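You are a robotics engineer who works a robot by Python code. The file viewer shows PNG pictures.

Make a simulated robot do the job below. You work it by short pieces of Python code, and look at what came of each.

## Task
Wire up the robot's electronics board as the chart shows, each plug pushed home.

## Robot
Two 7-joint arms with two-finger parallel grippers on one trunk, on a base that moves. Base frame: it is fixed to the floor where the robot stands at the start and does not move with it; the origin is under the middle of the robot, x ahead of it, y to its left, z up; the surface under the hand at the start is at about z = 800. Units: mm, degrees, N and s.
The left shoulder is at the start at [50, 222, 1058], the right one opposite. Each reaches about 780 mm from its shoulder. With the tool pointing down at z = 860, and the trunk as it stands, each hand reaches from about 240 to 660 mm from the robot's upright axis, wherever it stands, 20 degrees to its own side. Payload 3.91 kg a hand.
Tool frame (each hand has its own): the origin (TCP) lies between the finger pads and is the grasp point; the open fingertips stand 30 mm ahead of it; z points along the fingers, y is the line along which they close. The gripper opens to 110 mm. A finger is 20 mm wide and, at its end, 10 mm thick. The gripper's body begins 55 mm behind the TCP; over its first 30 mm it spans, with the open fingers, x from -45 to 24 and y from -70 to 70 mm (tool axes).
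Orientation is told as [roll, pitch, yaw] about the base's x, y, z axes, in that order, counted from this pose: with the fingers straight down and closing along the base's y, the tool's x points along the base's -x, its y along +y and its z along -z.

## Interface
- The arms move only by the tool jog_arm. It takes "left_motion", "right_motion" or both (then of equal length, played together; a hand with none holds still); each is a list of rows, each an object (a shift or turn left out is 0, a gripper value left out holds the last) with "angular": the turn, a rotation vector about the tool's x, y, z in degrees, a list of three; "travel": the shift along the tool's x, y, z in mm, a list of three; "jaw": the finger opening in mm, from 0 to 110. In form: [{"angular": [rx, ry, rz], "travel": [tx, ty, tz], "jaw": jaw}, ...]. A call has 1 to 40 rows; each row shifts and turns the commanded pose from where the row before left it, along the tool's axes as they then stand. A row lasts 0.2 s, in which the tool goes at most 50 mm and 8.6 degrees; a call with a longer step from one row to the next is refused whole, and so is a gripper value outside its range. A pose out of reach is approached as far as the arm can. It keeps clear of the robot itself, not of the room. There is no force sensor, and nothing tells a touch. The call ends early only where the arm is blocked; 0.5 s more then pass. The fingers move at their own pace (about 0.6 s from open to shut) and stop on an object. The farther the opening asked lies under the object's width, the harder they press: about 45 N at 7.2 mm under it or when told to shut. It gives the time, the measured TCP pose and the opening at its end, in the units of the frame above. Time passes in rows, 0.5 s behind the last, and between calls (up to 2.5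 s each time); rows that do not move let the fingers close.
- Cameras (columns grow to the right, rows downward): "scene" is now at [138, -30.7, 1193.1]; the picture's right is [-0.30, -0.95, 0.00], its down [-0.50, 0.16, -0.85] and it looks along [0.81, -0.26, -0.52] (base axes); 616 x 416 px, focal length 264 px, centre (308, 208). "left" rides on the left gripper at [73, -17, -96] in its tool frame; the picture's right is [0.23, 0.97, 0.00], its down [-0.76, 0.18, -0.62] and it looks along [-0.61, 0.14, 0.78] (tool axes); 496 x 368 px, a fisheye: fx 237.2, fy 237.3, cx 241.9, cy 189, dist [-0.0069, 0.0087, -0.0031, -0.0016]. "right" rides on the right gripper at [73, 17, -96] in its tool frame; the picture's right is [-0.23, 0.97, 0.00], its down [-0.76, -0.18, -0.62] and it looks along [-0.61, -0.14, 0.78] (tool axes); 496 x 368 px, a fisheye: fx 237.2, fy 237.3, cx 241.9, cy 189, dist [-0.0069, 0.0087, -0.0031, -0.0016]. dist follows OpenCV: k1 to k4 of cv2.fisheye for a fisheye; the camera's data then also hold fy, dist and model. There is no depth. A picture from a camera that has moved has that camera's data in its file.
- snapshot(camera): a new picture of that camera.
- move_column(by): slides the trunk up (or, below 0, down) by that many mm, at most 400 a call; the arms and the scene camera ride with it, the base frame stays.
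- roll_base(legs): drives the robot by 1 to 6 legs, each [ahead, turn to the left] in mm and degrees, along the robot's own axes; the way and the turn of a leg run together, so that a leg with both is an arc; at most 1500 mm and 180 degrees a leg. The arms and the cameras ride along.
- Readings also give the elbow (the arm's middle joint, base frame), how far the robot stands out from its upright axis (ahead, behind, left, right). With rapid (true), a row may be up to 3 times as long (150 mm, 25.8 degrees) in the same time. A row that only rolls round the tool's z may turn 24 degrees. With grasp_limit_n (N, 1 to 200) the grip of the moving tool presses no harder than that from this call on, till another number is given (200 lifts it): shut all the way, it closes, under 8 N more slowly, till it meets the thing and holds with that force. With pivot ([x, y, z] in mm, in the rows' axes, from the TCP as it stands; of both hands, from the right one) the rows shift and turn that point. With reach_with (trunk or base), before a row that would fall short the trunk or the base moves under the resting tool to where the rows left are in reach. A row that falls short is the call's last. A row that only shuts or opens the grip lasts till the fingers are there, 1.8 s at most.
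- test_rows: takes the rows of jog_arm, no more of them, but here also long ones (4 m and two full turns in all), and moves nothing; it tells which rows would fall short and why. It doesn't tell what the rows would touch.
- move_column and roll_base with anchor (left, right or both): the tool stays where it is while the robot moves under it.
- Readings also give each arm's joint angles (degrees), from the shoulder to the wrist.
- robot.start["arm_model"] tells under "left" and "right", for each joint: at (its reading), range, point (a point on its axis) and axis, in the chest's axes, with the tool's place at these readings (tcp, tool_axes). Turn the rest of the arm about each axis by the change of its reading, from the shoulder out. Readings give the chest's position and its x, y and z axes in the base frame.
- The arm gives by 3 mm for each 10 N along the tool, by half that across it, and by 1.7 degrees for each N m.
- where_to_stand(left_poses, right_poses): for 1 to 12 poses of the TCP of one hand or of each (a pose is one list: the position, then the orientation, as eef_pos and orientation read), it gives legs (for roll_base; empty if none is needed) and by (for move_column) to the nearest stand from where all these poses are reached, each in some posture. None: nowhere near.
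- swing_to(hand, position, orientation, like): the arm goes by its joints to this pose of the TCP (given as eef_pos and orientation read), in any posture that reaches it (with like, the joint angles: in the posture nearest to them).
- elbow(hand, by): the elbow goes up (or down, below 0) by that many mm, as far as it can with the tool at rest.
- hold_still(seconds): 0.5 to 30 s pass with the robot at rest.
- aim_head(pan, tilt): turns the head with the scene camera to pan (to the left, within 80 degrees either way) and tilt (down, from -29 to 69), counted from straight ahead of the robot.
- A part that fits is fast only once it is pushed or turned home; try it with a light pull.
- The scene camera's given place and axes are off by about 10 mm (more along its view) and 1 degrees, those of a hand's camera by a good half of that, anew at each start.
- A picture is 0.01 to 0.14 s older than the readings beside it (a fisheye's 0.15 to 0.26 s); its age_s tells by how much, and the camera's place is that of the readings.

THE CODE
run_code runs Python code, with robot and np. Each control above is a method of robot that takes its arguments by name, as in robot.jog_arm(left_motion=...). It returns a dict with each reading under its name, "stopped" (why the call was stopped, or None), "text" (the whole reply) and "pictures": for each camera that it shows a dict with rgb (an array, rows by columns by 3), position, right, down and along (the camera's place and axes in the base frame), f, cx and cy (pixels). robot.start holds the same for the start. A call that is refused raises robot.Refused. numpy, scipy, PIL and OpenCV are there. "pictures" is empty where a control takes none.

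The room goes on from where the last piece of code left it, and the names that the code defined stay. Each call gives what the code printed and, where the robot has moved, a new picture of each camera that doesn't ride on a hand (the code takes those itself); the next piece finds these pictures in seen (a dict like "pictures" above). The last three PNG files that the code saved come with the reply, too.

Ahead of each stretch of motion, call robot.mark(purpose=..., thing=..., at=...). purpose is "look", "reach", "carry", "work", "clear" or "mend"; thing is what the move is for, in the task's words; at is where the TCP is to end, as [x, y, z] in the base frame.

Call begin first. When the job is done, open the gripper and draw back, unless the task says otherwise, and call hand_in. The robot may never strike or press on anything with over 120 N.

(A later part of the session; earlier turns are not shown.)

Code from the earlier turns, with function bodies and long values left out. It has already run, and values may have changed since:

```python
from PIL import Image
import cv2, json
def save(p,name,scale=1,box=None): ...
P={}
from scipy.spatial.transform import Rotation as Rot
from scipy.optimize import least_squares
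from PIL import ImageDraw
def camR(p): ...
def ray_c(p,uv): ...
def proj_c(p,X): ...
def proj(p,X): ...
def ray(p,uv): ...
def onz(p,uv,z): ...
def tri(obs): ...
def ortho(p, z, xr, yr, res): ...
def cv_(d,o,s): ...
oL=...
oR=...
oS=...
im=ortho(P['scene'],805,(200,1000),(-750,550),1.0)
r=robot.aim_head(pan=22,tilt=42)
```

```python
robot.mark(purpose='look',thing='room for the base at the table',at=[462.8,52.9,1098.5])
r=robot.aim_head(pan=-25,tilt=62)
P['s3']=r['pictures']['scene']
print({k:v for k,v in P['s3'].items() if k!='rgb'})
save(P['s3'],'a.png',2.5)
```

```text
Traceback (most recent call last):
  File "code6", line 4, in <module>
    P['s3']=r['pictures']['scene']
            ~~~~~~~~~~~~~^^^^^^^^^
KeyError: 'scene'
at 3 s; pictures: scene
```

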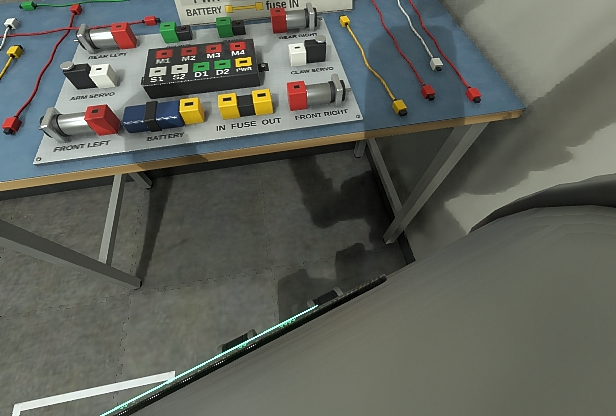

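```python
P['s3']=seen['scene']
def Rz(a): return Rot.from_euler('z',a,degrees=True).as_matrix()
def Ry(a): return Rot.from_euler('y',a,degrees=True).as_matrix()
def Rx(a): return Rot.from_euler('x',a,degrees=True).as_matrix()
R0=np.diag([-1.,1,-1])
def ori2R(o): return Rot.from_euler('xyz',o,degrees=True).as_matrix()@R0
def R2ori(R): return Rot.from_matrix(R@R0.T).as_euler('xyz',degrees=True)
oS2=cv_(dict(FR=(1312,653),OUT=(1197,612),IN=(1104,573),BAT=(1016,538),FL=(849,461),CLAW=(1359,557),PWR=(1187,520),D2=(1134,501),D1=(1084,483),S2=(1037,466),S1=(993,450),M4=(1193,481),M3=(1131,461),M2=(1075,442),M1=(1022,425),ARM=(896,397),RR=(1346,455),RANGE=(1184,417),COL=(1058,379),RL=(972,345),cFR=(1506,869),cFL=(708,482),sFR=(1488,850),sFL=(719,481)),(0,0),2.5)
views=[(P['scene'],oS),(P['left'],oL),(P['right'],oR),(P['s2'],oS2)]
names=list(oS.keys())
socks=[k for k in names if k[0].isupper()]
def adj(p,dx):
    q=dict(p); R=camR(p)@Rot.from_rotvec(np.radians(dx[3:6])).as_matrix()
    q['position']=p['position']+camR(p)@dx[:3]; q['right'],q['down'],q['along']=R.T; return q
ci=[0,1,2,0]
X0=np.array([onz(P['scene'],oS[k],828 if k in socks else 797)[0] for k in names])
def res(x):
    X=x[18:].reshape(-1,3); out=[]
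    for (p,o),c in zip(views,ci):
        q=adj(p,x[6*c:6*c+6])
        for k in o: out+=list((proj(q,X[names.index(k)])[0]-o[k])/0.3)
    out+=list(x[0:3]/6)+list(x[3:6]/0.6)+list(x[6:9]/3.5)+list(x[9:12]/0.35)+list(x[12:15]/3.5)+list(x[15:18]/0.35)
    g=lambda ks: X[[names.index(k) for k in ks],2]
    for ks in (['FR','FL','RR','RL'],['OUT','IN','BAT'],['CLAW','ARM'],['COL','RANGE'],['PWR','D2','D1','S2','S1','M4','M3','M2','M1'],['cFR','cFL','cRR']):
        z=g(ks); out+=list((z-z.mean())/0.2)
    return np.array(out)
s=least_squares(res,np.r_[np.zeros(18),X0.ravel()])
print(s.cost,s.x[:18].reshape(3,6).round(2))
XW=dict(zip(names,s.x[18:].reshape(-1,3))); dS=s.x[:6].copy(); dL=s.x[6:12].copy(); dR=s.x[12:18].copy()
d=XW['cFL']-XW['cFR']; yawB=np.degrees(np.arctan2(-d[0],d[1])); print(yawB)
OB=(XW['FR']+XW['FL']+XW['RR']+XW['RL'])/4; OB[2]=0; print(OB)
toB=lambda X:(np.asarray(X)-OB)@Rz(yawB)
toW=lambda X:np.asarray(X)@Rz(yawB).T+OB
for k in names: print(k,XW[k].round(1),toB(XW[k]).round(1))
def orthoB(p,z,xr,yr,res):
    xs=np.arange(xr[1],xr[0],-res); ys=np.arange(yr[1],yr[0],-res)
    X,Y=np.meshgrid(xs,ys,indexing='ij')
    uv=proj(p,toW(np.c_[X.ravel(),Y.ravel(),np.full(X.size,z)])).astype(np.float32)
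    return cv2.remap(np.asarray(p['rgb']),uv[:,0].reshape(X.shape),uv[:,1].reshape(X.shape),cv2.INTER_CUBIC)
a=orthoB(adj(P['s2'],dS),800,(-300,500),(0,700),1.0); b=orthoB(adj(P['scene'],dS),800,(-300,500),(-700,0),1.0)
im=Image.fromarray(np.hstack([a,b])); dr=ImageDraw.Draw(im)
for u in range(-300,500,100): dr.text((2,500-u-5),str(u),fill=(255,255,0)); dr.line([(30,500-u),(40,500-u)],fill=(255,255,0))
for v in range(-600,700,100): dr.text((700-v-8,785),str(v),fill=(255,255,0))
im.save('a.png')
print('robot in board',toB([0,0,0]))
print('legs',toB(onz(adj(P['s3'],dS),[(390,241),(134,287),(412,262)],0)))
```

```text
50.17388989155913 [[-0.96  3.71 -5.27  0.38  0.28  0.33]
 [-5.4   3.43 -2.01  0.11 -0.18 -0.38]
 [ 5.02 -0.58  4.2   0.27  0.17  0.03]]
-14.973743259654865
[652.07034788 -58.65984847   0.        ]
FR [ 483.  -188.6  838.4] [-129.8 -169.2  838.4]
OUT [ 499.3 -127.1  831. ] [-129.9 -105.6  831. ]
IN [515.2 -68.4 831. ] [-129.7  -44.8  831. ]
BAT [531.4  -5.7 831. ] [-130.2   20.   831. ]
FL [570.3 138.3 838.4] [-129.9  169.2  838.4]
CLAW [ 602.6 -243.5  830.3] [  -0.  -191.4  830.3]
PWR [ 606.2 -129.8  828.5] [-25.9 -80.6 828.5]
D2 [615.9 -90.8 828.5] [-26.7 -40.4 828.5]
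D1 [627.  -52.1 828.5] [-2.590e+01 -2.000e-01  8.285e+02]
S2 [636.9 -12.6 828.5] [-26.6  40.6 828.5]
S1 [647.3  26.5 828.5] [-26.6  81.  828.5]
M4 [ 661.4 -136.5  828.6] [ 29.1 -72.8 828.6]
M3 [673.9 -89.3 828.5] [ 29.  -24.  828.5]
M2 [686.1 -42.5 828.5] [ 28.7  24.4 828.5]
M1 [699.    5.  828.5] [ 28.9  73.6 828.5]
ARM [701.  126.9 830.2] [-7.000e-01  1.919e+02  8.302e+02]
RR [ 733.2 -256.9  838.5] [ 129.6 -170.6  838.5]
RANGE [ 769.8 -138.1  828.3] [134.2 -46.3 828.3]
COL [803.8 -20.8 828.2] [136.8  75.8 828.2]
RL [821.8  72.5 838.4] [130.1 170.6 838.4]
cFR [ 396.9 -281.5  799.9] [-189.  -281.2  799.9]
cFL [541.9 260.8 799.9] [-189.   280.2  799.9]
sFR [ 406.5 -277.1  798.8] [-180.8 -274.5  798.8]
sFL [548.6 253.2 799.2] [-180.5  274.5  799.2]
cRR [ 737.1 -373.7  799.9] [ 163.6 -282.4  799.9]
robot in board [-645.08518278 -111.81155295    0.        ]
legs [[-169.66485262 -569.14972549    0.        ]
 [-170.77787961  569.40124176    0.        ]
 [-282.76201389 -632.84772504    0.        ]]
at 3 s; pictures: a.png
```

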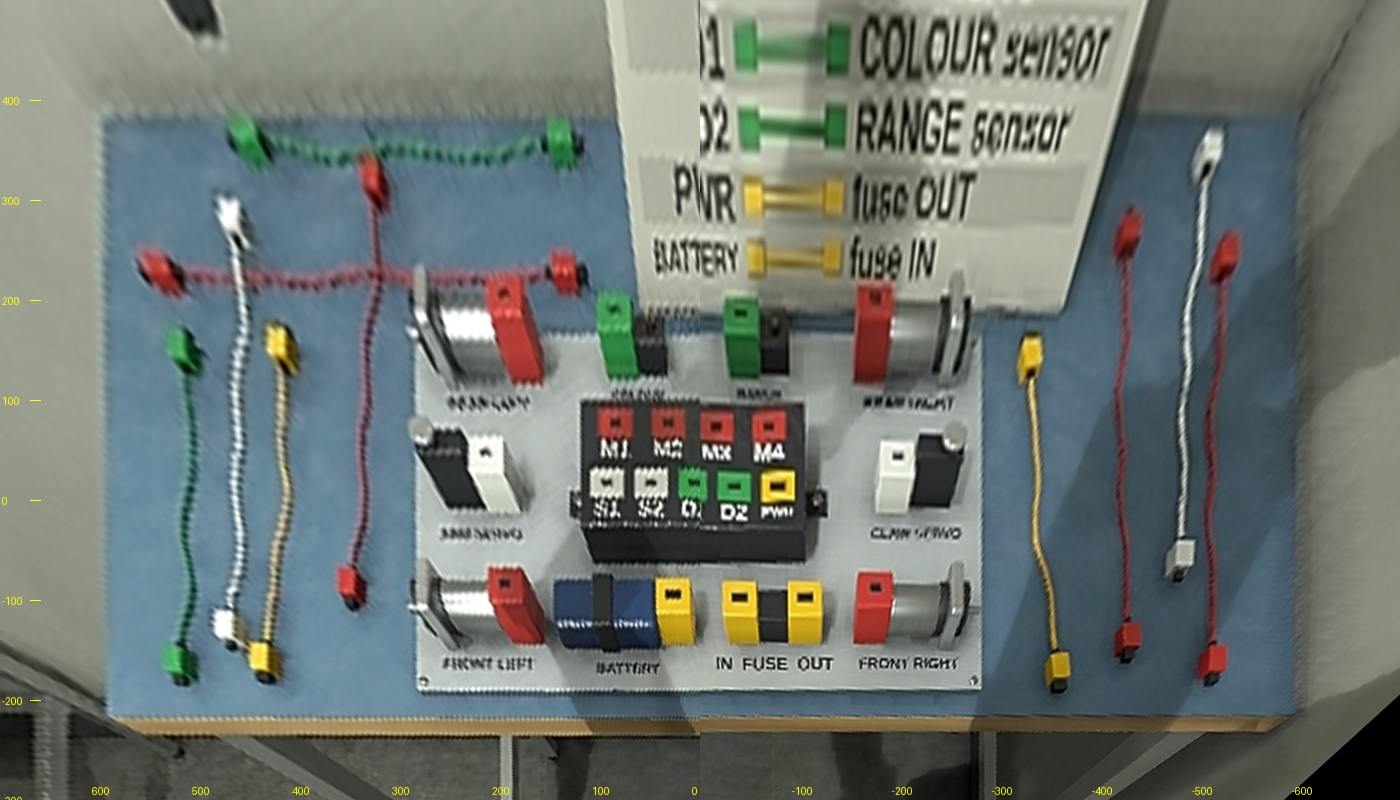

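```python
AM=robot.start['arm_model']
class Arm:
    def __init__(s,m):
        s.at=np.array(m['at']); s.rng=np.array(m['range']); s.pt=np.array(m['point']); s.ax=np.array(m['axis']); s.ax/=np.linalg.norm(s.ax,axis=1)[:,None]
        s.tcp=np.array(m['tcp']); u,_,vt=np.linalg.svd(np.array(m['tool_axes']).T); s.R=u@vt
        s.K=[np.array([[0,-a[2],a[1]],[a[2],0,-a[0]],[-a[1],a[0],0]]) for a in s.ax]; s.K2=[k@k for k in s.K]
    def fk(s,q,full=False):
        R=np.eye(3); t=np.zeros(3); pts=[]; axs=[]
        for i in range(7):
            pts.append(R@s.pt[i]+t); axs.append(R@s.ax[i])
            a=np.radians(q[i]-s.at[i]); Ri=np.eye(3)+np.sin(a)*s.K[i]+(1-np.cos(a))*s.K2[i]
            t=t+R@(s.pt[i]-Ri@s.pt[i]); R=R@Ri
        p=R@s.tcp+t; Rt=R@s.R
        if full: return p,Rt,np.array(pts),np.array(axs)
        return p,Rt
    def ik(s,p,R,q0,it=60,mar=2,cen=0.0):
        q=np.array(q0,float); lo=s.rng[:,0]+mar; hi=s.rng[:,1]-mar
        for k in range(it):
            pp,RR,pts,axs=s.fk(q,True)
            e=np.r_[(p-pp)/200,Rot.from_matrix(R@RR.T).as_rotvec()]
            if np.linalg.norm(e)<1e-3 and (cen==0 or k>15): return q,True
            J=np.vstack([np.cross(axs,pp-pts).T/200,axs.T])
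            n=np.linalg.norm(e)
            if n>0.5: e*=0.5/n
            w=np.ones(7)
            x=(q-s.rng.mean(1))/(np.diff(s.rng)[:,0]/2)
            g=-cen*np.sign(x)*np.abs(x)**7 if k<it-15 else np.zeros(7)
            for _ in range(3):
                Jw=J*w; Ji=Jw.T@np.linalg.inv(Jw@Jw.T+1e-3*np.eye(6))
                dq=(Ji@e+(np.eye(7)-Ji@Jw)@(g*w))*w
                qn=q+np.degrees(dq); bad=((qn<lo)&(dq<0)&(q<=lo+1e-6))|((qn>hi)&(dq>0)&(q>=hi-1e-6))
                if not bad.any(): break
                w[bad]=0
            q=np.clip(qn,lo,hi)
        pp,RR=s.fk(q)
        return q,(np.linalg.norm(p-pp)<1 and np.linalg.norm(Rot.from_matrix(R@RR.T).as_rotvec())<0.01)
ARM={h:Arm(AM[h]) for h in('left','right')}
for h in ARM:
    p,R,pts,axs=ARM[h].fk(np.zeros(7),True); print(h,p.round(1),R.round(2).tolist()); print(pts.round(1)); print(axs.round(2))
```

```text
left [  50.   222.4 -775.7] [[-1.0, 0.0, 0.0], [0.0, 1.0, 0.0], [-0.0, 0.0, -1.0]]
[[  50.   157.8    0. ]
 [  50.   222.2    0. ]
 [  49.9  222.3  -89.3]
 [  70.   222.3 -297.6]
 [  50.   222.4 -389.8]
 [  50.   222.3 -585.7]
 [  50.   222.4 -640.7]]
[[ 0. -1.  0.]
 [ 1.  0. -0.]
 [ 0. -0.  1.]
 [-0. -1. -0.]
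 [ 0. -0.  1.]
 [-0. -1. -0.]
 [-0. -0.  1.]]
right [  50.1 -222.2 -775.6] [[-1.0, 0.0, 0.0], [0.0, 1.0, 0.0], [-0.0, 0.0, -1.0]]
[[  50.  -157.8    0. ]
 [  50.  -222.2    0. ]
 [  50.  -222.2  -89.3]
 [  70.  -222.1 -297.7]
 [  50.1 -222.2 -389.9]
 [  50.  -222.1 -585.6]
 [  50.  -222.2 -640.6]]
[[ 0. -1.  0.]
 [-1.  0. -0.]
 [ 0.  0. -1.]
 [-0. -1. -0.]
 [ 0.  0. -1.]
 [ 0. -1. -0.]
 [ 0.  0. -1.]]
at 3 s; pictures: none, as the robot has not moved
```

```python
RNG=ARM['left'].rng
E_=np.array([20,0,-297.6]); F_=np.array([-20,0,-288.1])
wrap=lambda a:(a+180)%360-180
PSI=np.arange(0,360,4.)
def ikall(h,p,R,psi=PSI):
    "p,R in chest frame; returns q (n,7), margin (n), elbow (n,3)"
    sg=1 if h=='left' else -1
    S=np.array([50,222.2*sg,0]); W=p-190*R[:,2]-S; d=np.linalg.norm(W)
    a=np.linalg.norm(E_); b=np.linalg.norm(F_); c=(d*d-a*a-b*b)/(2*a*b)
    if abs(c)>1: return np.zeros((0,7)),np.zeros(0),np.zeros((0,3))
    q4=np.degrees(np.arccos(c)+np.arctan2(20,297.6)+np.arctan2(20,288.1))
    R4=Ry(-q4); w0=E_+R4@F_; w0/=np.linalg.norm(w0); w=W/d
    A=np.array([w0,[0,1,0],np.cross(w0,[0,1,0])]).T
    e1=np.cross(w,[0,0,1.]); e1/=np.linalg.norm(e1); e2=np.cross(w,e1)
    ps=np.radians(psi); y=np.cos(ps)[:,None]*e1+np.sin(ps)[:,None]*e2
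    B=np.stack([np.tile(w,(len(ps),1)),y,np.cross(w,y)],2); M=B@A.T
    # M=Ry(a)Rx(b)Rz(c)
    b_=np.degrees(np.arcsin(np.clip(-M[:,1,2],-1,1))); a_=np.degrees(np.arctan2(M[:,0,2],M[:,2,2])); c_=np.degrees(np.arctan2(M[:,1,0],M[:,1,1]))
    N=np.transpose(M@R4,(0,2,1))@(R@R0.T)
    t=np.degrees(np.arccos(np.clip(N[:,2,2],-1,1))); f=np.degrees(np.arctan2(N[:,1,2],N[:,0,2])); g=np.degrees(np.arctan2(N[:,2,1],-N[:,2,0]))
    Q=[]
    for (aa,bb,cc) in((a_,b_,c_),(a_+180,180-b_,c_+180)):
        for (ff,tt,gg) in((f,t,g),(f+180,-t,g+180)):
            Q.append(np.c_[-aa,sg*bb,sg*cc,np.full(len(aa),q4),sg*ff,-tt,sg*gg])
    Q=wrap(np.vstack(Q)); el=np.tile(S+M@E_,(4,1))
    m=np.minimum(Q-RNG[:,0],RNG[:,1]-Q); m[:,3]=np.minimum(m[:,3],q4-20)
    return Q,m.min(1),el
for h in ARM:
    p,R=ARM[h].fk(ARM[h].at); Q,m,el=ikall(h,p,R); i=np.argmin(np.abs(Q-ARM[h].at).sum(1)); print(Q[i].round(1),el[i])
def Rtool(az,tilt,camtop):
    "fingers point toward azimuth az, tilted from vertical; camera on top or underneath"
    if camtop: return Rz(az+180)@Ry(tilt)@R0
    return Rz(az)@Ry(-tilt)@R0
print(Rtool(0,55,True).round(2),Rtool(0,35,False).round(2))
def toC(st,p,R):
    M=Rz(st[2]); return (np.asarray(p,float)-[st[0],st[1],st[3]])@M, M.T@R
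def marg(h,st,p,R):
    Q,m,el=ikall(h,*toC(st,p,R))
    ok=(el[:,2]+st[3]>930) if len(m) else []
    return m[ok].max() if len(m) and ok.any() else -99
SB={k:toB(XW[k]) for k in socks}
near=dict(Y1=(-170,-358),R1=(-140,-428),W1=(-58,-480),R2=(-165,-512),R3=(-87,350),Y2=(-162,436),W2=(-128,472),G1=(-165,520))
far=dict(Y1=(143,-330),R1=(268,-428),W1=(345,-508),R2=(245,-525),R3=(315,327),Y2=(152,420),W2=(280,468),G1=(148,518))
def report(st,th=52):
    print('stand',st)
    for h in ARM:
        print(' ',h,'ins',{k:int(marg(h,st,SB[k]+[-10,0,35],Rtool(0,90-th,False))) for k in socks})
        print('   near',{k:int(marg(h,st,[v[0]+15,v[1],822],Rtool(180,th,True))) for k,v in near.items()})
        print('   far',{k:int(marg(h,st,[v[0]-15,v[1],822],Rtool(0,th,True))) for k,v in far.items()})
report((-645,-112,15,1058)); report((-430,-100,0,1100)); report((-430,100,0,1100))
```

```text
[ 111.8   14.   -77.7   70.3  -74.7  112.9 -118.2] [320.95949466 275.18128699 112.8702595 ]
[  -9.1  133.6   33.6   98.5  -43.8   99.2 -150.6] [ 100.36548231 -429.91796998  208.04404134]
[[ 0.57 -0.    0.82]
 [-0.   -1.   -0.  ]
 [ 0.82  0.   -0.57]] [[-0.82  0.    0.57]
 [ 0.    1.    0.  ]
 [-0.57  0.   -0.82]]
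stand (-645, -112, 15, 1058)
  left ins {'FR': 9, 'OUT': 21, 'IN': 32, 'BAT': 43, 'FL': 42, 'CLAW': -99, 'PWR': 13, 'D2': 20, 'D1': 26, 'S2': 32, 'S1': 38, 'M4': -99, 'M3': 9, 'M2': 18, 'M1': 23, 'ARM': 36, 'RR': -99, 'RANGE': -99, 'COL': -99, 'RL': -99}
   near {'Y1': -99, 'R1': -99, 'W1': -99, 'R2': -99, 'R3': -99, 'Y2': -99, 'W2': -99, 'G1': -99}
   far {'Y1': -99, 'R1': -99, 'W1': -99, 'R2': -99, 'R3': -99, 'Y2': -99, 'W2': -99, 'G1': -99}
  right ins {'FR': 22, 'OUT': 30, 'IN': 35, 'BAT': 31, 'FL': 0, 'CLAW': 47, 'PWR': 42, 'D2': 41, 'D1': 34, 'S2': 25, 'S1': 15, 'M4': 43, 'M3': 33, 'M2': 22, 'M1': -99, 'ARM': -99, 'RR': 21, 'RANGE': -99, 'COL': -99, 'RL': -99}
   near {'Y1': 6, 'R1': -99, 'W1': -99, 'R2': -6, 'R3': -99, 'Y2': -99, 'W2': -99, 'G1': -99}
   far {'Y1': 38, 'R1': -99, 'W1': -99, 'R2': -99, 'R3': -99, 'Y2': -99, 'W2': -99, 'G1': -99}
stand (-430, -100, 0, 1100)
  left ins {'FR': 13, 'OUT': 11, 'IN': 1, 'BAT': -8, 'FL': -13, 'CLAW': 21, 'PWR': 21, 'D2': 15, 'D1': 11, 'S2': 7, 'S1': 5, 'M4': 30, 'M3': 24, 'M2': 20, 'M1': 17, 'ARM': 12, 'RR': 23, 'RANGE': 44, 'COL': 42, 'RL': 40}
   near {'Y1': -99, 'R1': -99, 'W1': -99, 'R2': -99, 'R3': 19, 'Y2': 28, 'W2': 17, 'G1': 12}
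   far {'Y1': -99, 'R1': -99, 'W1': -99, 'R2': -99, 'R3': -99, 'Y2': 51, 'W2': -99, 'G1': 22}
  right ins {'FR': -1, 'OUT': 9, 'IN': 14, 'BAT': 7, 'FL': -17, 'CLAW': 16, 'PWR': 27, 'D2': 24, 'D1': 18, 'S2': 11, 'S1': 3, 'M4': 32, 'M3': 24, 'M2': 15, 'M1': 5, 'ARM': -26, 'RR': 45, 'RANGE': 25, 'COL': -2, 'RL': -99}
   near {'Y1': 20, 'R1': 15, 'W1': 16, 'R2': 15, 'R3': -99, 'Y2': -99, 'W2': -99, 'G1': -99}
   far {'Y1': 40, 'R1': 43, 'W1': -99, 'R2': 39, 'R3': -99, 'Y2': -99, 'W2': -99, 'G1': -99}
stand (-430, 100, 0, 1100)
  left ins {'FR': -17, 'OUT': -5, 'IN': 4, 'BAT': 12, 'FL': -1, 'CLAW': -26, 'PWR': 4, 'D2': 11, 'D1': 18, 'S2': 24, 'S1': 27, 'M4': 5, 'M3': 15, 'M2': 24, 'M1': 32, 'ARM': 16, 'RR': -99, 'RANGE': 6, 'COL': 31, 'RL': 45}
   near {'Y1': -99, 'R1': -99, 'W1': -99, 'R2': -99, 'R3': 16, 'Y2': 14, 'W2': 13, 'G1': 16}
   far {'Y1': -99, 'R1': -99, 'W1': -99, 'R2': -99, 'R3': 26, 'Y2': 45, 'W2': 33, 'G1': 49}
  right ins {'FR': -13, 'OUT': -14, 'IN': -10, 'BAT': -2, 'FL': 13, 'CLAW': 12, 'PWR': 5, 'D2': 7, 'D1': 11, 'S2': 15, 'S1': 21, 'M4': 17, 'M3': 20, 'M2': 24, 'M1': 30, 'ARM': 21, 'RR': 40, 'RANGE': 43, 'COL': 40, 'RL': 23}
   near {'Y1': 21, 'R1': 25, 'W1': -99, 'R2': 17, 'R3': -99, 'Y2': -99, 'W2': -99, 'G1': -99}
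   far {'Y1': 48, 'R1': -99, 'W1': -99, 'R2': -99, 'R3': -99, 'Y2': -99, 'W2': -99, 'G1': -99}
at 3 s; pictures: none, as the robot has not moved
```

```python
PSI=np.arange(0,360,6.)
def best(h,st,p,R,zs=(1000,1060,1120,1180,1230)):
    m=[marg(h,(*st,z),p,R) for z in zs]; i=int(np.argmax(m)); return int(m[i]),zs[i]
for u in(-420,-460,-500):
    st=(u,0,0); th=52
    print('stand',st)
    print(' L ins',{k:best('left',st,SB[k]+[-10,0,35],Rtool(0,90-th,False)) for k in socks})
    print(' R ins',{k:best('right',st,SB[k]+[-10,0,35],Rtool(0,90-th,False)) for k in ['FR','OUT','IN','BAT','CLAW','S1','M1','M4','RR','RANGE']})
    print(' near',{k:best('left' if v[1]>0 else 'right',st,[v[0]+15,v[1],822],Rtool(180,th,True)) for k,v in near.items()})
    print(' far',{k:best('left' if v[1]>0 else 'right',st,[v[0]-15,v[1],822],Rtool(0,th,True)) for k,v in far.items()})
    print(' side',best('left',st,[228,145,822],Rtool(-90,th,True)),best('left',st,[228,525,822],Rtool(90,th,True)),best('left',st,[355,150,822],Rtool(-90,th,True)),best('left',st,[355,440,822],Rtool(90,th,True)))
save(P['scene'],'a.png',4,(0,0,260,200))
```

```text
stand (-420, 0, 0)
 L ins {'FR': (6, 1230), 'OUT': (16, 1230), 'IN': (22, 1230), 'BAT': (21, 1230), 'FL': (4, 1230), 'CLAW': (2, 1120), 'PWR': (23, 1230), 'D2': (28, 1230), 'D1': (30, 1230), 'S2': (30, 1230), 'S1': (26, 1230), 'M4': (25, 1180), 'M3': (33, 1230), 'M2': (37, 1230), 'M1': (36, 1230), 'ARM': (23, 1230), 'RR': (2, 1000), 'RANGE': (28, 1000), 'COL': (47, 1180), 'RL': (50, 1230)}
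 R ins {'FR': (4, 1230), 'OUT': (10, 1230), 'IN': (17, 1230), 'BAT': (24, 1230), 'CLAW': (23, 1230), 'S1': (23, 1230), 'M1': (25, 1180), 'M4': (36, 1230), 'RR': (50, 1230), 'RANGE': (43, 1120)}
 near {'Y1': (24, 1230), 'R1': (22, 1230), 'W1': (14, 1060), 'R2': (29, 1180), 'R3': (18, 1230), 'Y2': (21, 1230), 'W2': (26, 1180), 'G1': (29, 1120)}
 far {'Y1': (61, 1230), 'R1': (43, 1000), 'W1': (-99, 1000), 'R2': (30, 1000), 'R3': (36, 1000), 'Y2': (60, 1180), 'W2': (30, 1000), 'G1': (60, 1000)}
 side (-99, 1000) (-99, 1000) (-99, 1000) (-99, 1000)
stand (-460, 0, 0)
 L ins {'FR': (6, 1230), 'OUT': (17, 1230), 'IN': (22, 1230), 'BAT': (25, 1230), 'FL': (9, 1230), 'CLAW': (2, 1000), 'PWR': (23, 1180), 'D2': (30, 1230), 'D1': (35, 1230), 'S2': (36, 1230), 'S1': (32, 1230), 'M4': (25, 1000), 'M3': (33, 1120), 'M2': (40, 1230), 'M1': (44, 1230), 'ARM': (30, 1230), 'RR': (-3, 1000), 'RANGE': (25, 1000), 'COL': (46, 1060), 'RL': (57, 1230)}
 R ins {'FR': (9, 1230), 'OUT': (14, 1230), 'IN': (21, 1230), 'BAT': (24, 1230), 'CLAW': (31, 1230), 'S1': (23, 1180), 'M1': (25, 1000), 'M4': (44, 1230), 'RR': (57, 1230), 'RANGE': (42, 1060)}
 near {'Y1': (21, 1230), 'R1': (22, 1180), 'W1': (-2, 1000), 'R2': (25, 1120), 'R3': (16, 1180), 'Y2': (25, 1230), 'W2': (21, 1120), 'G1': (24, 1060)}
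 far {'Y1': (61, 1180), 'R1': (25, 1000), 'W1': (-99, 1000), 'R2': (6, 1000), 'R3': (12, 1000), 'Y2': (49, 1180), 'W2': (1, 1000), 'G1': (52, 1000)}
 side (-99, 1000) (-99, 1000) (-99, 1000) (-99, 1000)
stand (-500, 0, 0)
 L ins {'FR': (6, 1230), 'OUT': (19, 1230), 'IN': (25, 1230), 'BAT': (28, 1230), 'FL': (14, 1230), 'CLAW': (0, 1000), 'PWR': (24, 1000), 'D2': (30, 1000), 'D1': (37, 1230), 'S2': (41, 1230), 'S1': (40, 1230), 'M4': (24, 1000), 'M3': (33, 1060), 'M2': (41, 1000), 'M1': (47, 1230), 'ARM': (39, 1230), 'RR': (-99, 1000), 'RANGE': (21, 1000), 'COL': (43, 1000), 'RL': (55, 1120)}
 R ins {'FR': (14, 1230), 'OUT': (20, 1230), 'IN': (26, 1230), 'BAT': (28, 1230), 'CLAW': (39, 1230), 'S1': (23, 1000), 'M1': (24, 1000), 'M4': (47, 1230), 'RR': (55, 1120), 'RANGE': (38, 1000)}
 near {'Y1': (18, 1230), 'R1': (17, 1120), 'W1': (-99, 1000), 'R2': (17, 1060), 'R3': (7, 1120), 'Y2': (21, 1120), 'W2': (11, 1060), 'G1': (17, 1060)}
 far {'Y1': (55, 1120), 'R1': (-99, 1000), 'W1': (-99, 1000), 'R2': (-99, 1000), 'R3': (-99, 1000), 'Y2': (50, 1000), 'W2': (-99, 1000), 'G1': (39, 1000)}
 side (-99, 1000) (-99, 1000) (-99, 1000) (-99, 1000)
at 3 s; pictures: a.png
```

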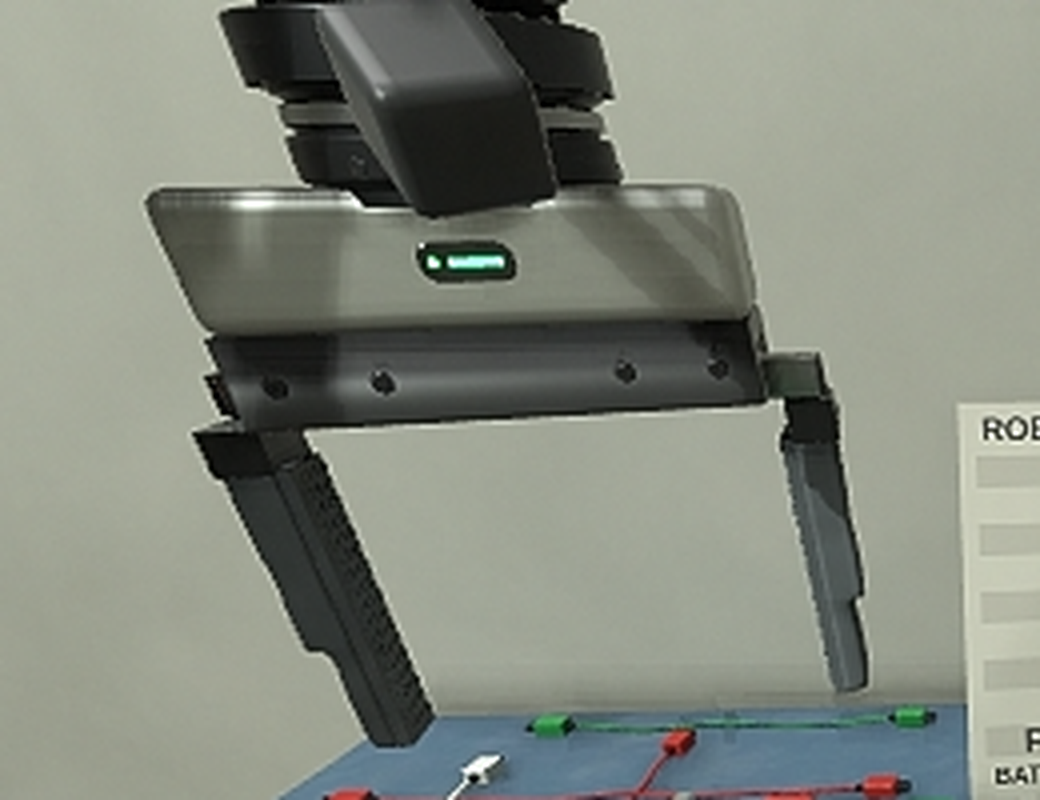

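```python
def arc(st,l,a):
    u,v,h=st; c=l*np.sinc(np.radians(a)/2/np.pi); d=np.radians(h+a/2)
    return np.array([u+c*np.cos(d),v+c*np.sin(d),h+a])
S={}
def upd(r):
    for k,v in r.items():
        if k not in('text','pictures'): S[k]=v
    return r
upd(robot.start)
def stand():
    x,y,h=S['robot x, y, heading']; b=toB([x,y,0]); return np.array([b[0],b[1],h-yawB])
st0=stand(); tgt=np.array([-440,0,0])
s=least_squares(lambda x:arc(arc(st0,x[0],x[1]),x[0],x[2])-tgt,[120,30,-45]); print(st0,s.x)
robot.mark(purpose='reach',thing='electronics board',at=toW([20,50,1200]).round().tolist())
r=upd(robot.move_column(by=100))
r=upd(robot.roll_base(legs=[[float(s.x[0]),float(s.x[1])],[float(s.x[0]),float(s.x[2])]]))
print(r['text'],stand())
r=upd(robot.aim_head(pan=0,tilt=52))
for c in ['scene','left','right']:
    P[c+'1']=robot.snapshot(camera=c)['pictures'][c]; save(P[c+'1'],c+'.png',2)
```

```text
[-648.10575784 -112.51591525   15.17374326] [121.27393348  33.97526229 -49.14900555]
time: 9.1
left_eef_pos: [689.3, -19.0, 1197.9]
left_orientation: [-0.1, -0.2, -15.3]
left_finger_gap: 110.2
left_joint angles: [112.7, 14.1, -79.2, 70.1, -73.6, 112.1, -118.6]
left_elbow: [609.8, 234.5, 1272.6]
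right_eef_pos: [488.8, -333.0, 1236.5]
right_orientation: [-0.1, 0.1, -15.3]
right_finger_gap: 109.9
right_joint angles: [-9.3, 133.6, 33.7, 98.5, -43.9, 99.2, -150.5]
right_elbow: [214.6, -391.8, 1365.3]
trunk travel left (down, up): [-400.0, 83.0]
robot x, y, heading: [229.3, 50.7, -15.4]
stands out: [509.0, 293.0, 344.0, 504.0]
chest position: [227.5, 52.0, 1158.5]
chest axes: [[0.9643, -0.2648, 0.0001], [0.2648, 0.9643, -0.0001], [-0.0001, 0.0001, 1.0]]
head pan, tilt: [-25.1, 61.9] [-4.36670899e+02 -3.58740444e+00 -4.26256740e-01]
at 10 s; pictures: scene, scene.png, left.png, right.png
```

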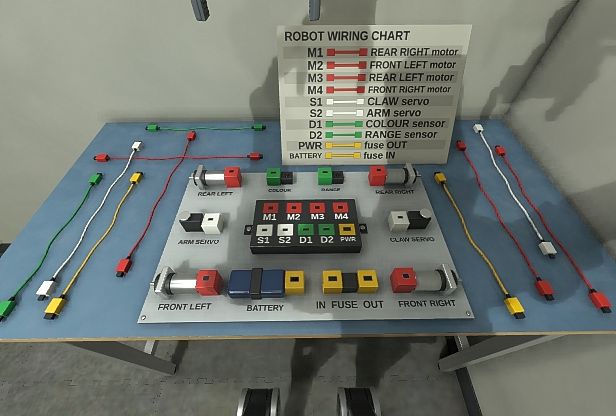

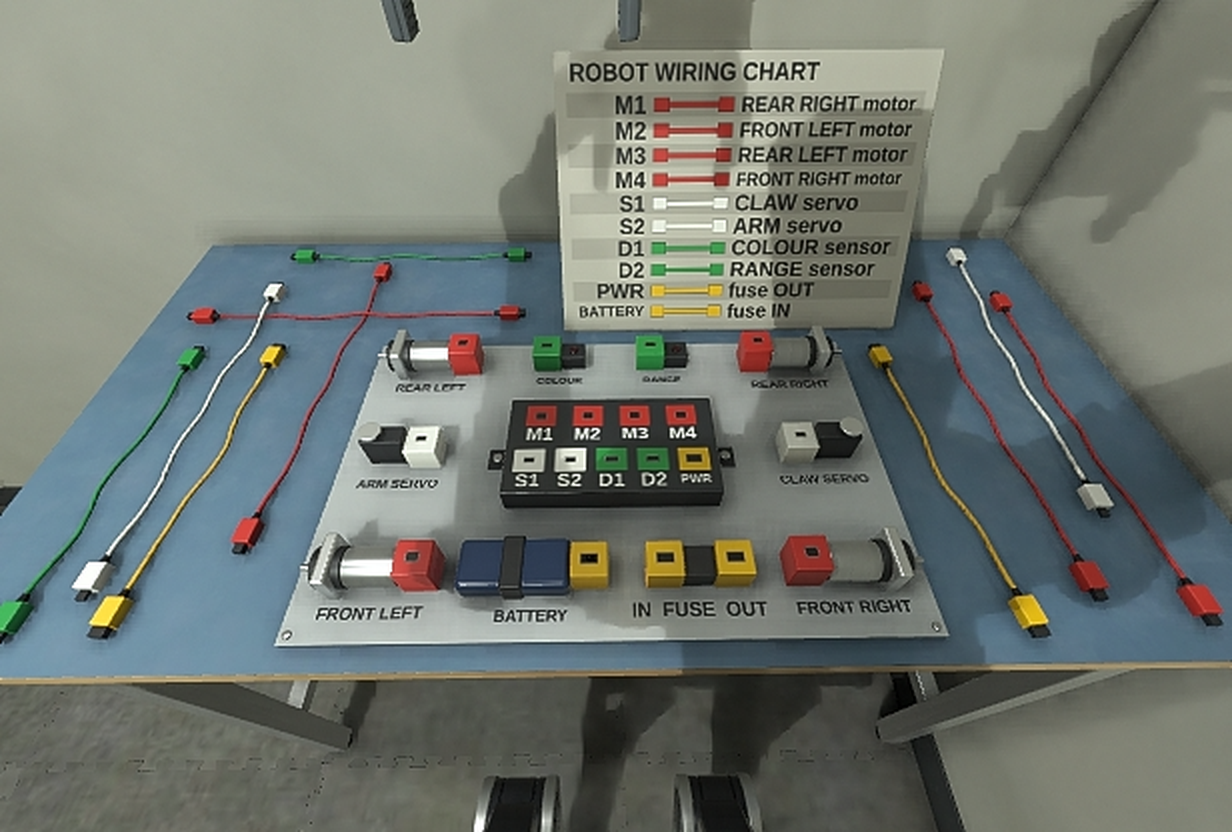

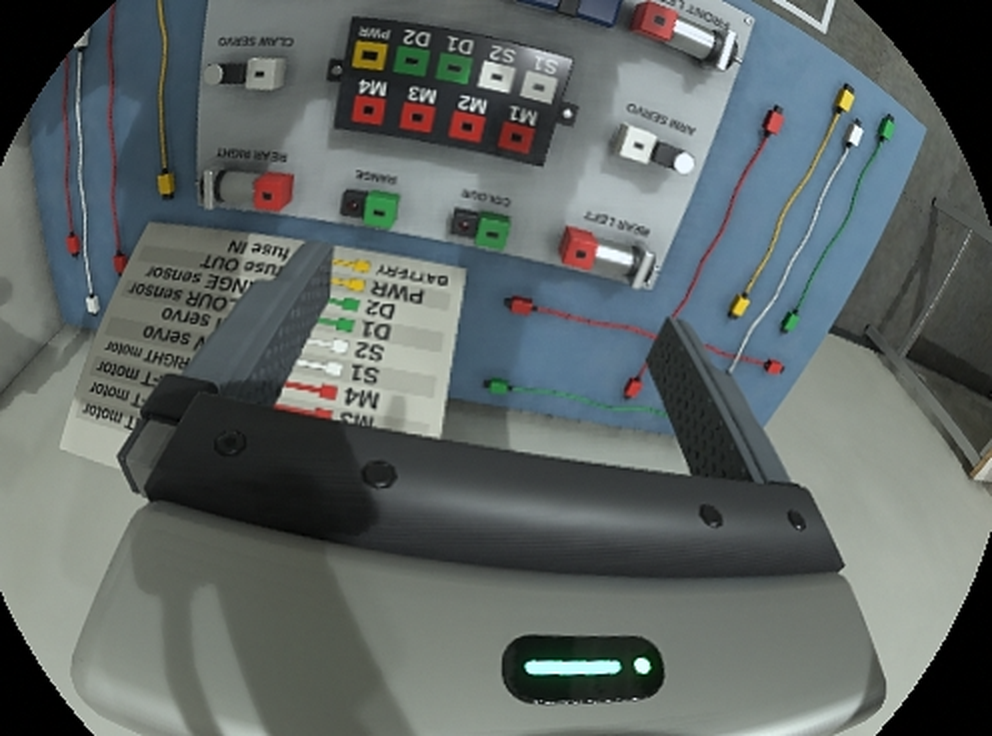

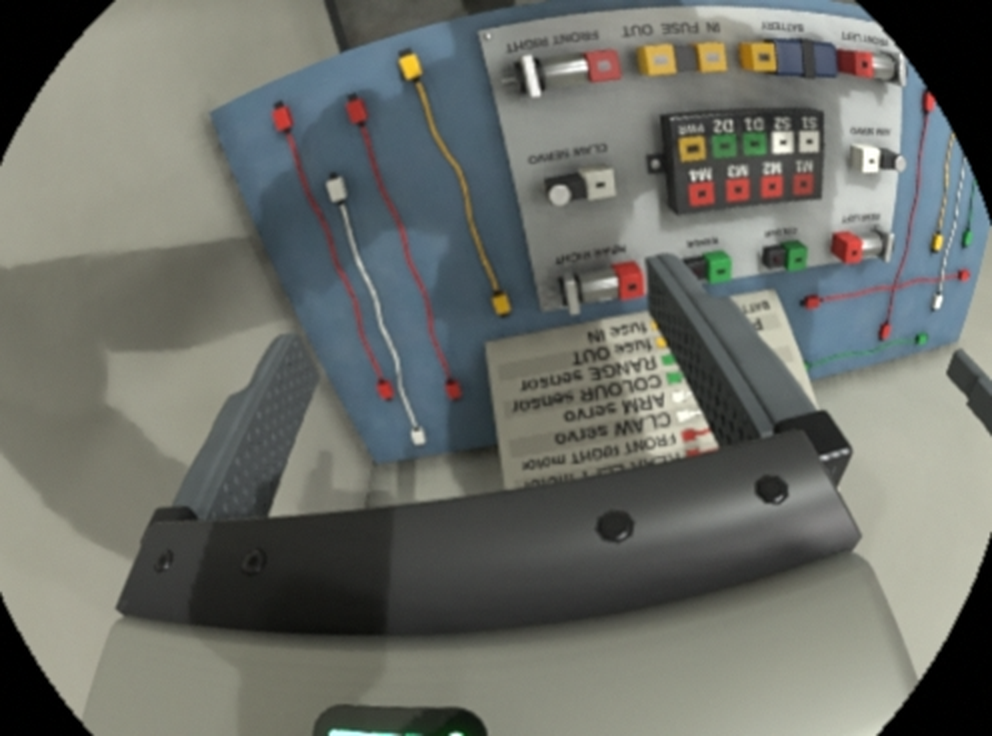

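```python
from scipy.special import erf
from scipy.ndimage import map_coordinates, gaussian_filter
COL={k:('r' if k in('FR','FL','RR','RL','M1','M2','M3','M4') else 'y' if k in('OUT','IN','BAT','PWR') else 'w' if k in('CLAW','ARM','S1','S2') else 'g') for k in socks}
def samp(p,X,order=1):
    uv=proj(p,X.reshape(-1,3))-0.5; im=np.asarray(p['rgb']).astype(float)
    return np.stack([map_coordinates(im[...,c],[uv[:,1],uv[:,0]],order=order,mode='nearest') for c in range(3)],-1).reshape(X.shape[:-1]+(3,))
def patchB(p,c,hu=22,hv=22,res=0.25,order=3):
    U,V=np.meshgrid(np.arange(hu,-hu,-res)-res/2,np.arange(hv,-hv,-res)-res/2,indexing='ij')
    return np.clip(samp(p,toW(np.stack([U+c[0],V+c[1],0*U+c[2]],-1)),order),0,255).astype(np.uint8)
DX={'scene':dS,'left':dL,'right':dR}
rows=[]
for key,c in(('scene1','scene'),('left','left'),('left1','left'),('right1','right')):
    rows.append(np.hstack([patchB(adj(P[key],DX[c]),SB[k]) for k in['FR','IN','CLAW','PWR','D1','S1','M1','RL']]))
Image.fromarray(np.vstack(rows)).save('a.png')
```

```text
at 10 s; pictures: a.png
```

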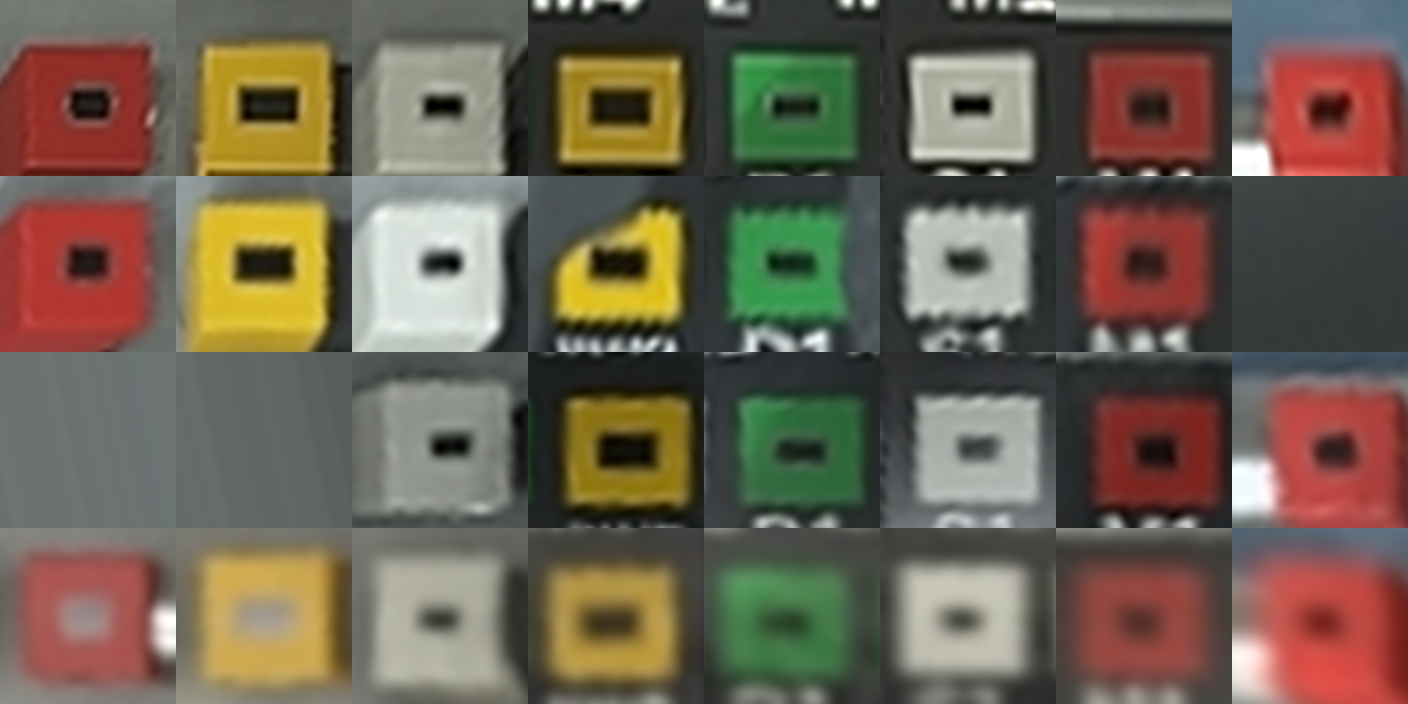

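```python
HOLE={'r':(8,10),'y':(8,15),'w':(5,10),'g':(5,12)}
def boxf(x,h,s): return 0.5*(erf((x+h)/(s*1.414))-erf((x-h)/(s*1.414)))
def fit_hole(p,k,c=None,srch=5,free=False):
    c=SB[k] if c is None else c
    cw=toW(c); d=cw-p['position']; dist=np.linalg.norm(d)
    if d@p['along']<0.3*dist: return None
    uv=proj(p,cw)[0]; H,W=p['rgb'].shape[:2]
    if not(8<uv[0]<W-8 and 8<uv[1]<H-8): return None
    J=np.array([proj(p,toW(c+e))[0]-uv for e in([1,0,0],[0,1,0])]).T; mm=1/np.linalg.norm(J,axis=0)
    hu,hv=np.array(HOLE[COL[k]])/2; ru,rv=hu+4.5,hv+4.5
    g=0.5; U,V=np.meshgrid(np.arange(-ru-srch,ru+srch+.01,g),np.arange(-rv-srch,rv+srch+.01,g),indexing='ij')
    I=samp(p,toW(np.stack([U+c[0],V+c[1],0*U+c[2]],-1)))
    ch={'r':[1,0,0],'y':[.5,.5,0],'w':[.33,.33,.33],'g':[0,1,0]}[COL[k]]
    G=(I@ch).astype(np.float32); n=int(srch/g)
    T=-(boxf(U,hu,mm[0]*.6)*boxf(V,hv,mm[1]*.6))[n:-n,n:-n].astype(np.float32)
    C=cv2.matchTemplate(G,T,cv2.TM_CCOEFF_NORMED); i,j=np.unravel_index(C.argmax(),C.shape)
    if C.max()<0.8: return None
    sl=(slice(i,i+T.shape[0]),slice(j,j+T.shape[1])); u,v,y=U[sl].ravel(),V[sl].ravel(),G[sl].ravel()
    def f(x,ret=False):
        a,b=(x[4],x[5]) if free else (hu,hv)
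        A=np.c_[boxf(u-x[0],a,abs(x[2])+.05)*boxf(v-x[1],b,abs(x[3])+.05),np.ones(len(u))]
        w=np.linalg.lstsq(A,y,rcond=None)[0]
        return w if ret else A@w-y
    s=least_squares(f,[(i-n)*g,(j-n)*g,mm[0]*.5,mm[1]*.5]+([hu,hv] if free else []))
    w=f(s.x,True); rel=np.sqrt(np.mean(s.fun**2))/abs(w[0])
    mean=I[sl].reshape(-1,3).mean(0)
    okc={'r':mean[0]>1.3*mean[1],'y':mean[0]>1.4*mean[2],'w':mean.max()<1.35*mean.min(),'g':mean[1]>1.2*mean[0]}[COL[k]]
    if rel>0.14 or w[0]>-15 or not okc: return None
    cc=c+[s.x[0],s.x[1],0]
    return dict(uv=proj(p,toW(cc))[0],d=s.x[:2],rel=rel,x=s.x,mm=mm)
PICS=[]
def addpic(cam,p,ks=None,srch=5):
    q=adj(p,DX[cam]); o={}
    for k in(ks or socks):
        f=fit_hole(q,k,srch=srch)
        if f is not None: o[k]=f['uv']
    e=dict(cam=cam,p=p,obs=o); PICS.append(e); return e
for key,c in(('scene','scene'),('s2','scene'),('s3','scene'),('scene1','scene'),('left','left'),('left1','left'),('right','right'),('right1','right')):
    e=addpic(c,P[key]); print(key,list(e['obs']))
NOM=dict(FR=(-130,-170),FL=(-130,170),RR=(130,-170),RL=(130,170),CLAW=(0,-191.5),ARM=(0,191.5),OUT=(-130,-106),IN=(-130,-44),BAT=(-130,20),PWR=(-26,-80),D2=(-26,-40),D1=(-26,0),S2=(-26,40),S1=(-26,80),M4=(29,-72),M3=(29,-24),M2=(29,24),M1=(29,72),RANGE=(135,-46),COL=(135,76))
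GRP=[['FR','FL','RR','RL'],['OUT','IN'],['BAT'],['CLAW','ARM'],['COL','RANGE'],['PWR','D2','D1','S2','S1','M4','M3','M2','M1']]
gi={k:i for i,g in enumerate(GRP) for k in g}
CAMS=['scene','left','right']
def bundle(pics=None,sp=0.5,sr=0.1,verbose=True):
    global OB,yawB,SB,DX
    from scipy.sparse import lil_matrix
    pics=[e for e in(pics or PICS) if len(e['obs'])>=2]
    n=len(pics); nom=np.array([NOM[k] for k in socks],float); g=np.array([gi[k] for k in socks])
    x0=np.r_[np.concatenate([DX[c] for c in CAMS]),OB[:2],yawB,[SB[G[0]][2] for G in GRP],(np.array([SB[k][:2] for k in socks])-nom).ravel(),np.zeros(6*n)]
    N0=67
    idx=[[socks.index(k) for k in e['obs']] for e in pics]; uvs=[np.array(list(e['obs'].values())) for e in pics]
    sgp=np.where(np.isin(socks,['FR','FL','RR','RL']),0.1,1.0)[:,None]
    def pts(x): 
        B=np.c_[nom+x[27:67].reshape(-1,2),x[21:27][g]]; return B,B@Rz(x[20]).T+[x[18],x[19],0]
    def f(x):
        B,W=pts(x); out=[]
        for i,e in enumerate(pics):
            c=CAMS.index(e['cam']); q=adj(e['p'],x[6*c:6*c+6]+x[N0+6*i:N0+6*i+6])
            out.append(((proj(q,W[idx[i]])-uvs[i])/0.2).ravel()); out.append(x[N0+6*i:N0+6*i+6]/np.array([sp]*3+[sr]*3)/(2 if c==0 else 1))
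        out+=[x[0:3]/6,x[3:6]/0.6,x[6:9]/4,x[9:12]/0.4,x[12:15]/4,x[15:18]/0.4,(x[27:67].reshape(-1,2)/sgp).ravel()]
        return np.concatenate(out)
    m=len(f(x0)); Sp=lil_matrix((m,len(x0))); Sp[:,:N0]=1; a=0
    for i in range(n): b=a+2*len(idx[i])+6; Sp[a:b,N0+6*i:N0+6*i+6]=1; a=b
    from scipy.optimize._numdiff import approx_derivative, group_columns
    grp=group_columns(Sp); x=x0.copy()
    for it in range(6):
        r=f(x); J=approx_derivative(f,x,method='2-point',abs_step=1e-4,sparsity=(Sp,grp)).toarray(); w=1/(1+(r/2.5)**2)
        Hh=J.T@(J*w[:,None]); x=x-np.linalg.solve(Hh,J.T@(w*r))
    r=f(x); sd=np.sqrt(np.diag(np.linalg.inv(Hh)))
    OB=np.array([x[18],x[19],0]); yawB=x[20]; B,_=pts(x); SB=dict(zip(socks,B)); DX={c:x[6*i:6*i+6] for i,c in enumerate(CAMS)}
    for i,e in enumerate(pics): e['dx']=x[N0+6*i:N0+6*i+6]
    if verbose:
        print('rms',np.sqrt(np.mean(r**2)).round(2),'OB',OB.round(1),round(yawB,2),'z',x[21:27].round(1),'sd z',sd[21].round(2))
        for i,c in enumerate(CAMS): print(c,DX[c].round(2),sd[6*i:6*i+6].round(2))
    return x
np.set_printoptions(suppress=True,linewidth=200)
x=bundle()
print({k:SB[k][:2].round(1).tolist() for k in socks})
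for e in PICS: print(e['cam'],e['dx'].round(2))
```

```text
scene ['FR', 'OUT', 'IN', 'BAT', 'FL', 'CLAW', 'PWR', 'D2', 'D1', 'S2', 'S1', 'M4', 'M3', 'M2', 'M1', 'ARM', 'RR', 'RANGE', 'COL', 'RL']
s2 ['FR', 'OUT', 'IN', 'BAT', 'FL', 'CLAW', 'PWR', 'D2', 'D1', 'S2', 'S1', 'M4', 'M3', 'M2', 'M1', 'ARM', 'RR', 'RANGE', 'COL', 'RL']
s3 ['FR', 'OUT', 'IN', 'BAT', 'FL', 'CLAW', 'PWR', 'D2', 'D1', 'S2', 'S1', 'M4', 'M3', 'M2', 'M1', 'ARM', 'RR', 'RANGE', 'COL', 'RL']
scene1 ['FR', 'OUT', 'IN', 'BAT', 'CLAW', 'PWR', 'D2', 'D1', 'S2', 'S1', 'M4', 'M3', 'M2', 'M1', 'ARM', 'RR', 'RANGE', 'RL']
left ['FR', 'OUT', 'IN', 'BAT', 'FL', 'CLAW', 'D1', 'S2', 'S1', 'M2', 'M1', 'ARM', 'RR']
left1 ['FL', 'CLAW', 'PWR', 'D2', 'D1', 'S2', 'S1', 'M4', 'M3', 'M2', 'M1', 'ARM', 'RR', 'RANGE', 'COL', 'RL']
right ['FR', 'IN', 'BAT', 'FL', 'CLAW', 'S1', 'M4', 'ARM', 'RR', 'RANGE']
right1 ['FR', 'OUT', 'IN', 'BAT', 'FL', 'CLAW', 'PWR', 'D2', 'D1', 'S2', 'S1', 'M4', 'M3', 'M2', 'M1', 'ARM', 'RR', 'RANGE', 'COL', 'RL']
rms 0.54 OB [653.2 -57.7   0. ] -15.14 z [838.7 830.4 830.7 830.4 828.6 830.4] sd z 2.11
scene [-3.15  0.07 -5.94  0.25  0.36  0.48] [1.49 1.82 1.85 0.11 0.15 0.15]
left [-4.03  6.43 -2.27  0.12 -0.15 -0.15] [1.79 1.9  1.96 0.14 0.16 0.14]
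right [5.32 0.65 1.96 0.32 0.06 0.15] [1.72 1.89 1.93 0.13 0.15 0.15]
{'FR': [-129.9, -170.0], 'OUT': [-129.6, -106.1], 'IN': [-129.6, -45.2], 'BAT': [-129.8, 20.5], 'FL': [-129.9, 170.0], 'CLAW': [0.1, -192.4], 'PWR': [-27.3, -80.8], 'D2': [-27.3, -40.3], 'D1': [-27.4, 0.1], 'S2': [-27.4, 40.9], 'S1': [-27.3, 81.3], 'M4': [27.5, -72.7], 'M3': [27.6, -23.9], 'M2': [27.7, 24.5], 'M1': [27.5, 72.9], 'ARM': [0.1, 192.8], 'RR': [130.0, -170.0], 'RANGE': [134.9, -46.6], 'COL': [134.9, 75.2], 'RL': [130.0, 170.0]}
scene [ 0.3   0.42 -1.65 -0.08  0.04  0.  ]
scene [-0.39 -0.07  0.17 -0.02  0.01  0.  ]
scene [ 0.46  0.53  0.26 -0.01  0.02  0.04]
scene [-0.47 -0.97  0.63  0.14 -0.03  0.  ]
left [-0.24 -0.31 -0.03  0.12 -0.06 -0.04]
left [ 0.18  0.4  -0.   -0.11  0.05  0.03]
right [-0.01 -0.18  0.06  0.09  0.05 -0.02]
right [ 0.07  0.19 -0.03 -0.07 -0.05  0.03]
at 10 s; pictures: none, as the robot has not moved
```

```python
from scipy.interpolate import PchipInterpolator
from scipy.spatial.transform import RotationSpline, Slerp
def meas(h): return np.array(S[h+'_eef_pos'],float), ori2R(S[h+'_orientation'])
def measB(h):
    p,R=meas(h); return toB(p),Rz(-yawB)@R
CMD={h:meas(h) for h in ARM}
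def cmdB(h): return toB(CMD[h][0]),Rz(-yawB)@CMD[h][1]
def ang(A,B): return np.degrees(np.linalg.norm(Rot.from_matrix(A.T@B).as_rotvec()))
def mkpath(start,wps,v=42,w=7.8,ease=1.5):
    ps=[np.array(start[0],float)]+[np.array(x[0],float) for x in wps]; Rs=[start[1]]+[x[1] for x in wps]
    t=np.r_[0,np.cumsum([max(np.linalg.norm(ps[i+1]-ps[i])/v,ang(Rs[i],Rs[i+1])/w,1e-3) for i in range(len(ps)-1)])]
    tt=np.linspace(0,t[-1],600)
    Pp=PchipInterpolator(t,np.array(ps))(tt); RR=Slerp(t,Rot.from_matrix(np.array(Rs)))(tt)
    ds=np.maximum(np.linalg.norm(np.diff(Pp,axis=0),axis=1)/v,np.degrees((RR[:-1].inv()*RR[1:]).magnitude())/w)+1e-9
    sl=np.r_[0,np.cumsum(ds)]; L=sl[-1]
    n=max(1,int(np.ceil(L)))
    while True:
        k=np.arange(n); sp=np.minimum(1,np.minimum((k+1)/(ease+1),(n-k)/(ease+1)))
        if sp.sum()>=L: break
        n+=1
    ss=np.cumsum(sp)/sp.sum()*L; ti=np.clip(np.interp(ss,sl,tt),0,t[-1])
    Pp=PchipInterpolator(t,np.array(ps))(ti); RR=Slerp(t,Rot.from_matrix(np.array(Rs)))(ti).as_matrix()
    return list(zip(Pp,RR))
def torows(start,path,jaw=None):
    p,R=start; rows=[]
    for i,(q,Q) in enumerate(path):
        row={'travel':[float(a) for a in R.T@(q-p)],'angular':[float(a) for a in np.degrees(Rot.from_matrix(R.T@Q).as_rotvec())]}
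        if jaw is not None and i==0: row['jaw']=float(jaw)
        rows.append(row); p,R=q,Q
    return rows
def chest():
    c=toB(S['chest position']); return (c[0],c[1],S['robot x, y, heading'][2]-yawB,c[2])
PSI=np.arange(0,360,4.)
def dp(h,path,q0=None,st=None,step=22,show=True):
    st=st or chest(); q0=np.array(S[h+'_joint angles'] if q0 is None else q0)
    prevQ=q0[None]; val=np.array([99.]); hist=[]
    for i,(p,R) in enumerate(path):
        Q,m,el=ikall(h,*toC(st,p,R),PSI)
        if len(m):
            m=np.minimum(m,(el[:,2]+st[3]-900)/2); k=m>-5; Q,m,el=Q[k],m[k],el[k]
        if not len(m): 
            if show: print('dp: no ik at',i)
            return -99,None
        D=np.abs(Q[:,None]-prevQ[None]).max(2); sc=np.where(D<step,np.minimum(val[None],m[:,None])+0.01*m[:,None]-0.002*D,-999); b=sc.argmax(1); val=sc.max(1)
        if val.max()<-900:
            if show: print('dp: broken at',i,'of',len(path))
            return -98,None
        hist.append((Q,b,m)); prevQ=Q
    j=val.argmax(); qs=[]; ms=[]
    for Q,b,m in hist[::-1]: qs.append(Q[j]); ms.append(m[j]); j=b[j]
    return min(ms),np.array(qs[::-1])
def test(h,path):
    r=robot.test_rows(**{h+'_motion':torows(cmdB(h),path)[:40]}); return r['text']
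def run(h,path,jaw=None,quiet=False,**kw):
    for i in range(0,len(path),40):
        seg=path[i:i+40]
        r=upd(robot.jog_arm(**{h+'_motion':torows(cmdB(h),seg,jaw)},**kw))
        CMD[h]=(toW(seg[-1][0]),Rz(yawB)@seg[-1][1])
        if r['stopped']: print('STOPPED',r['stopped'],r['text'][:400]); break
    p,R=measB(h); pc,Rc=cmdB(h)
    if not quiet: print(h,'at',p.round(1),'err',(p-pc).round(1),np.degrees(Rot.from_matrix(R@Rc.T).as_rotvec()).round(1),'gap',S[h+'_finger_gap'],'q',np.round(S[h+'_joint angles']).astype(int).tolist(),'zc',S['chest position'][2])
    return r
def mark(purpose,thing,pB): robot.mark(purpose=purpose,thing=thing,at=toW(pB).round().tolist())
def snap(c): return robot.snapshot(camera=c)['pictures'][c]
sc=adj(P['scene1'],DX['scene'])
print(toB(onz(sc,np.array([(1088,572),(1078,557),(1100,596),(922,290),(1027,609),(1198,598),(1094,494)])/2,808)).round())
TH=55
Rp=Rtool(180,TH,True); pre=np.array([-125,-428,875.])
p0,R0_=cmdB('right')
path=mkpath(cmdB('right'),[(pre,Rp)])
m,qs=dp('right',path); print(len(path),m,qs[-1].round() if qs is not None else None)
print(test('right',path))
```

```text
[[-141. -423.  808.]
 [-127. -422.  808.]
 [-163. -422.  808.]
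 [ 252. -422.  808.]
 [-173. -353.  808.]
 [-166. -505.  808.]
 [ -63. -474.  808.]]
dp: broken at 9 of 11
11 -98 None
right hand would fall short: row 10, 11 (row 10: joint 1, 7 at its end (1 is at the shoulder); short by 20.0 mm and 3.0 degrees; another posture of the arm reaches the last pose; with reach_with the robot looks for a place from which the rows are in reach)
at 10 s; pictures: scene
```

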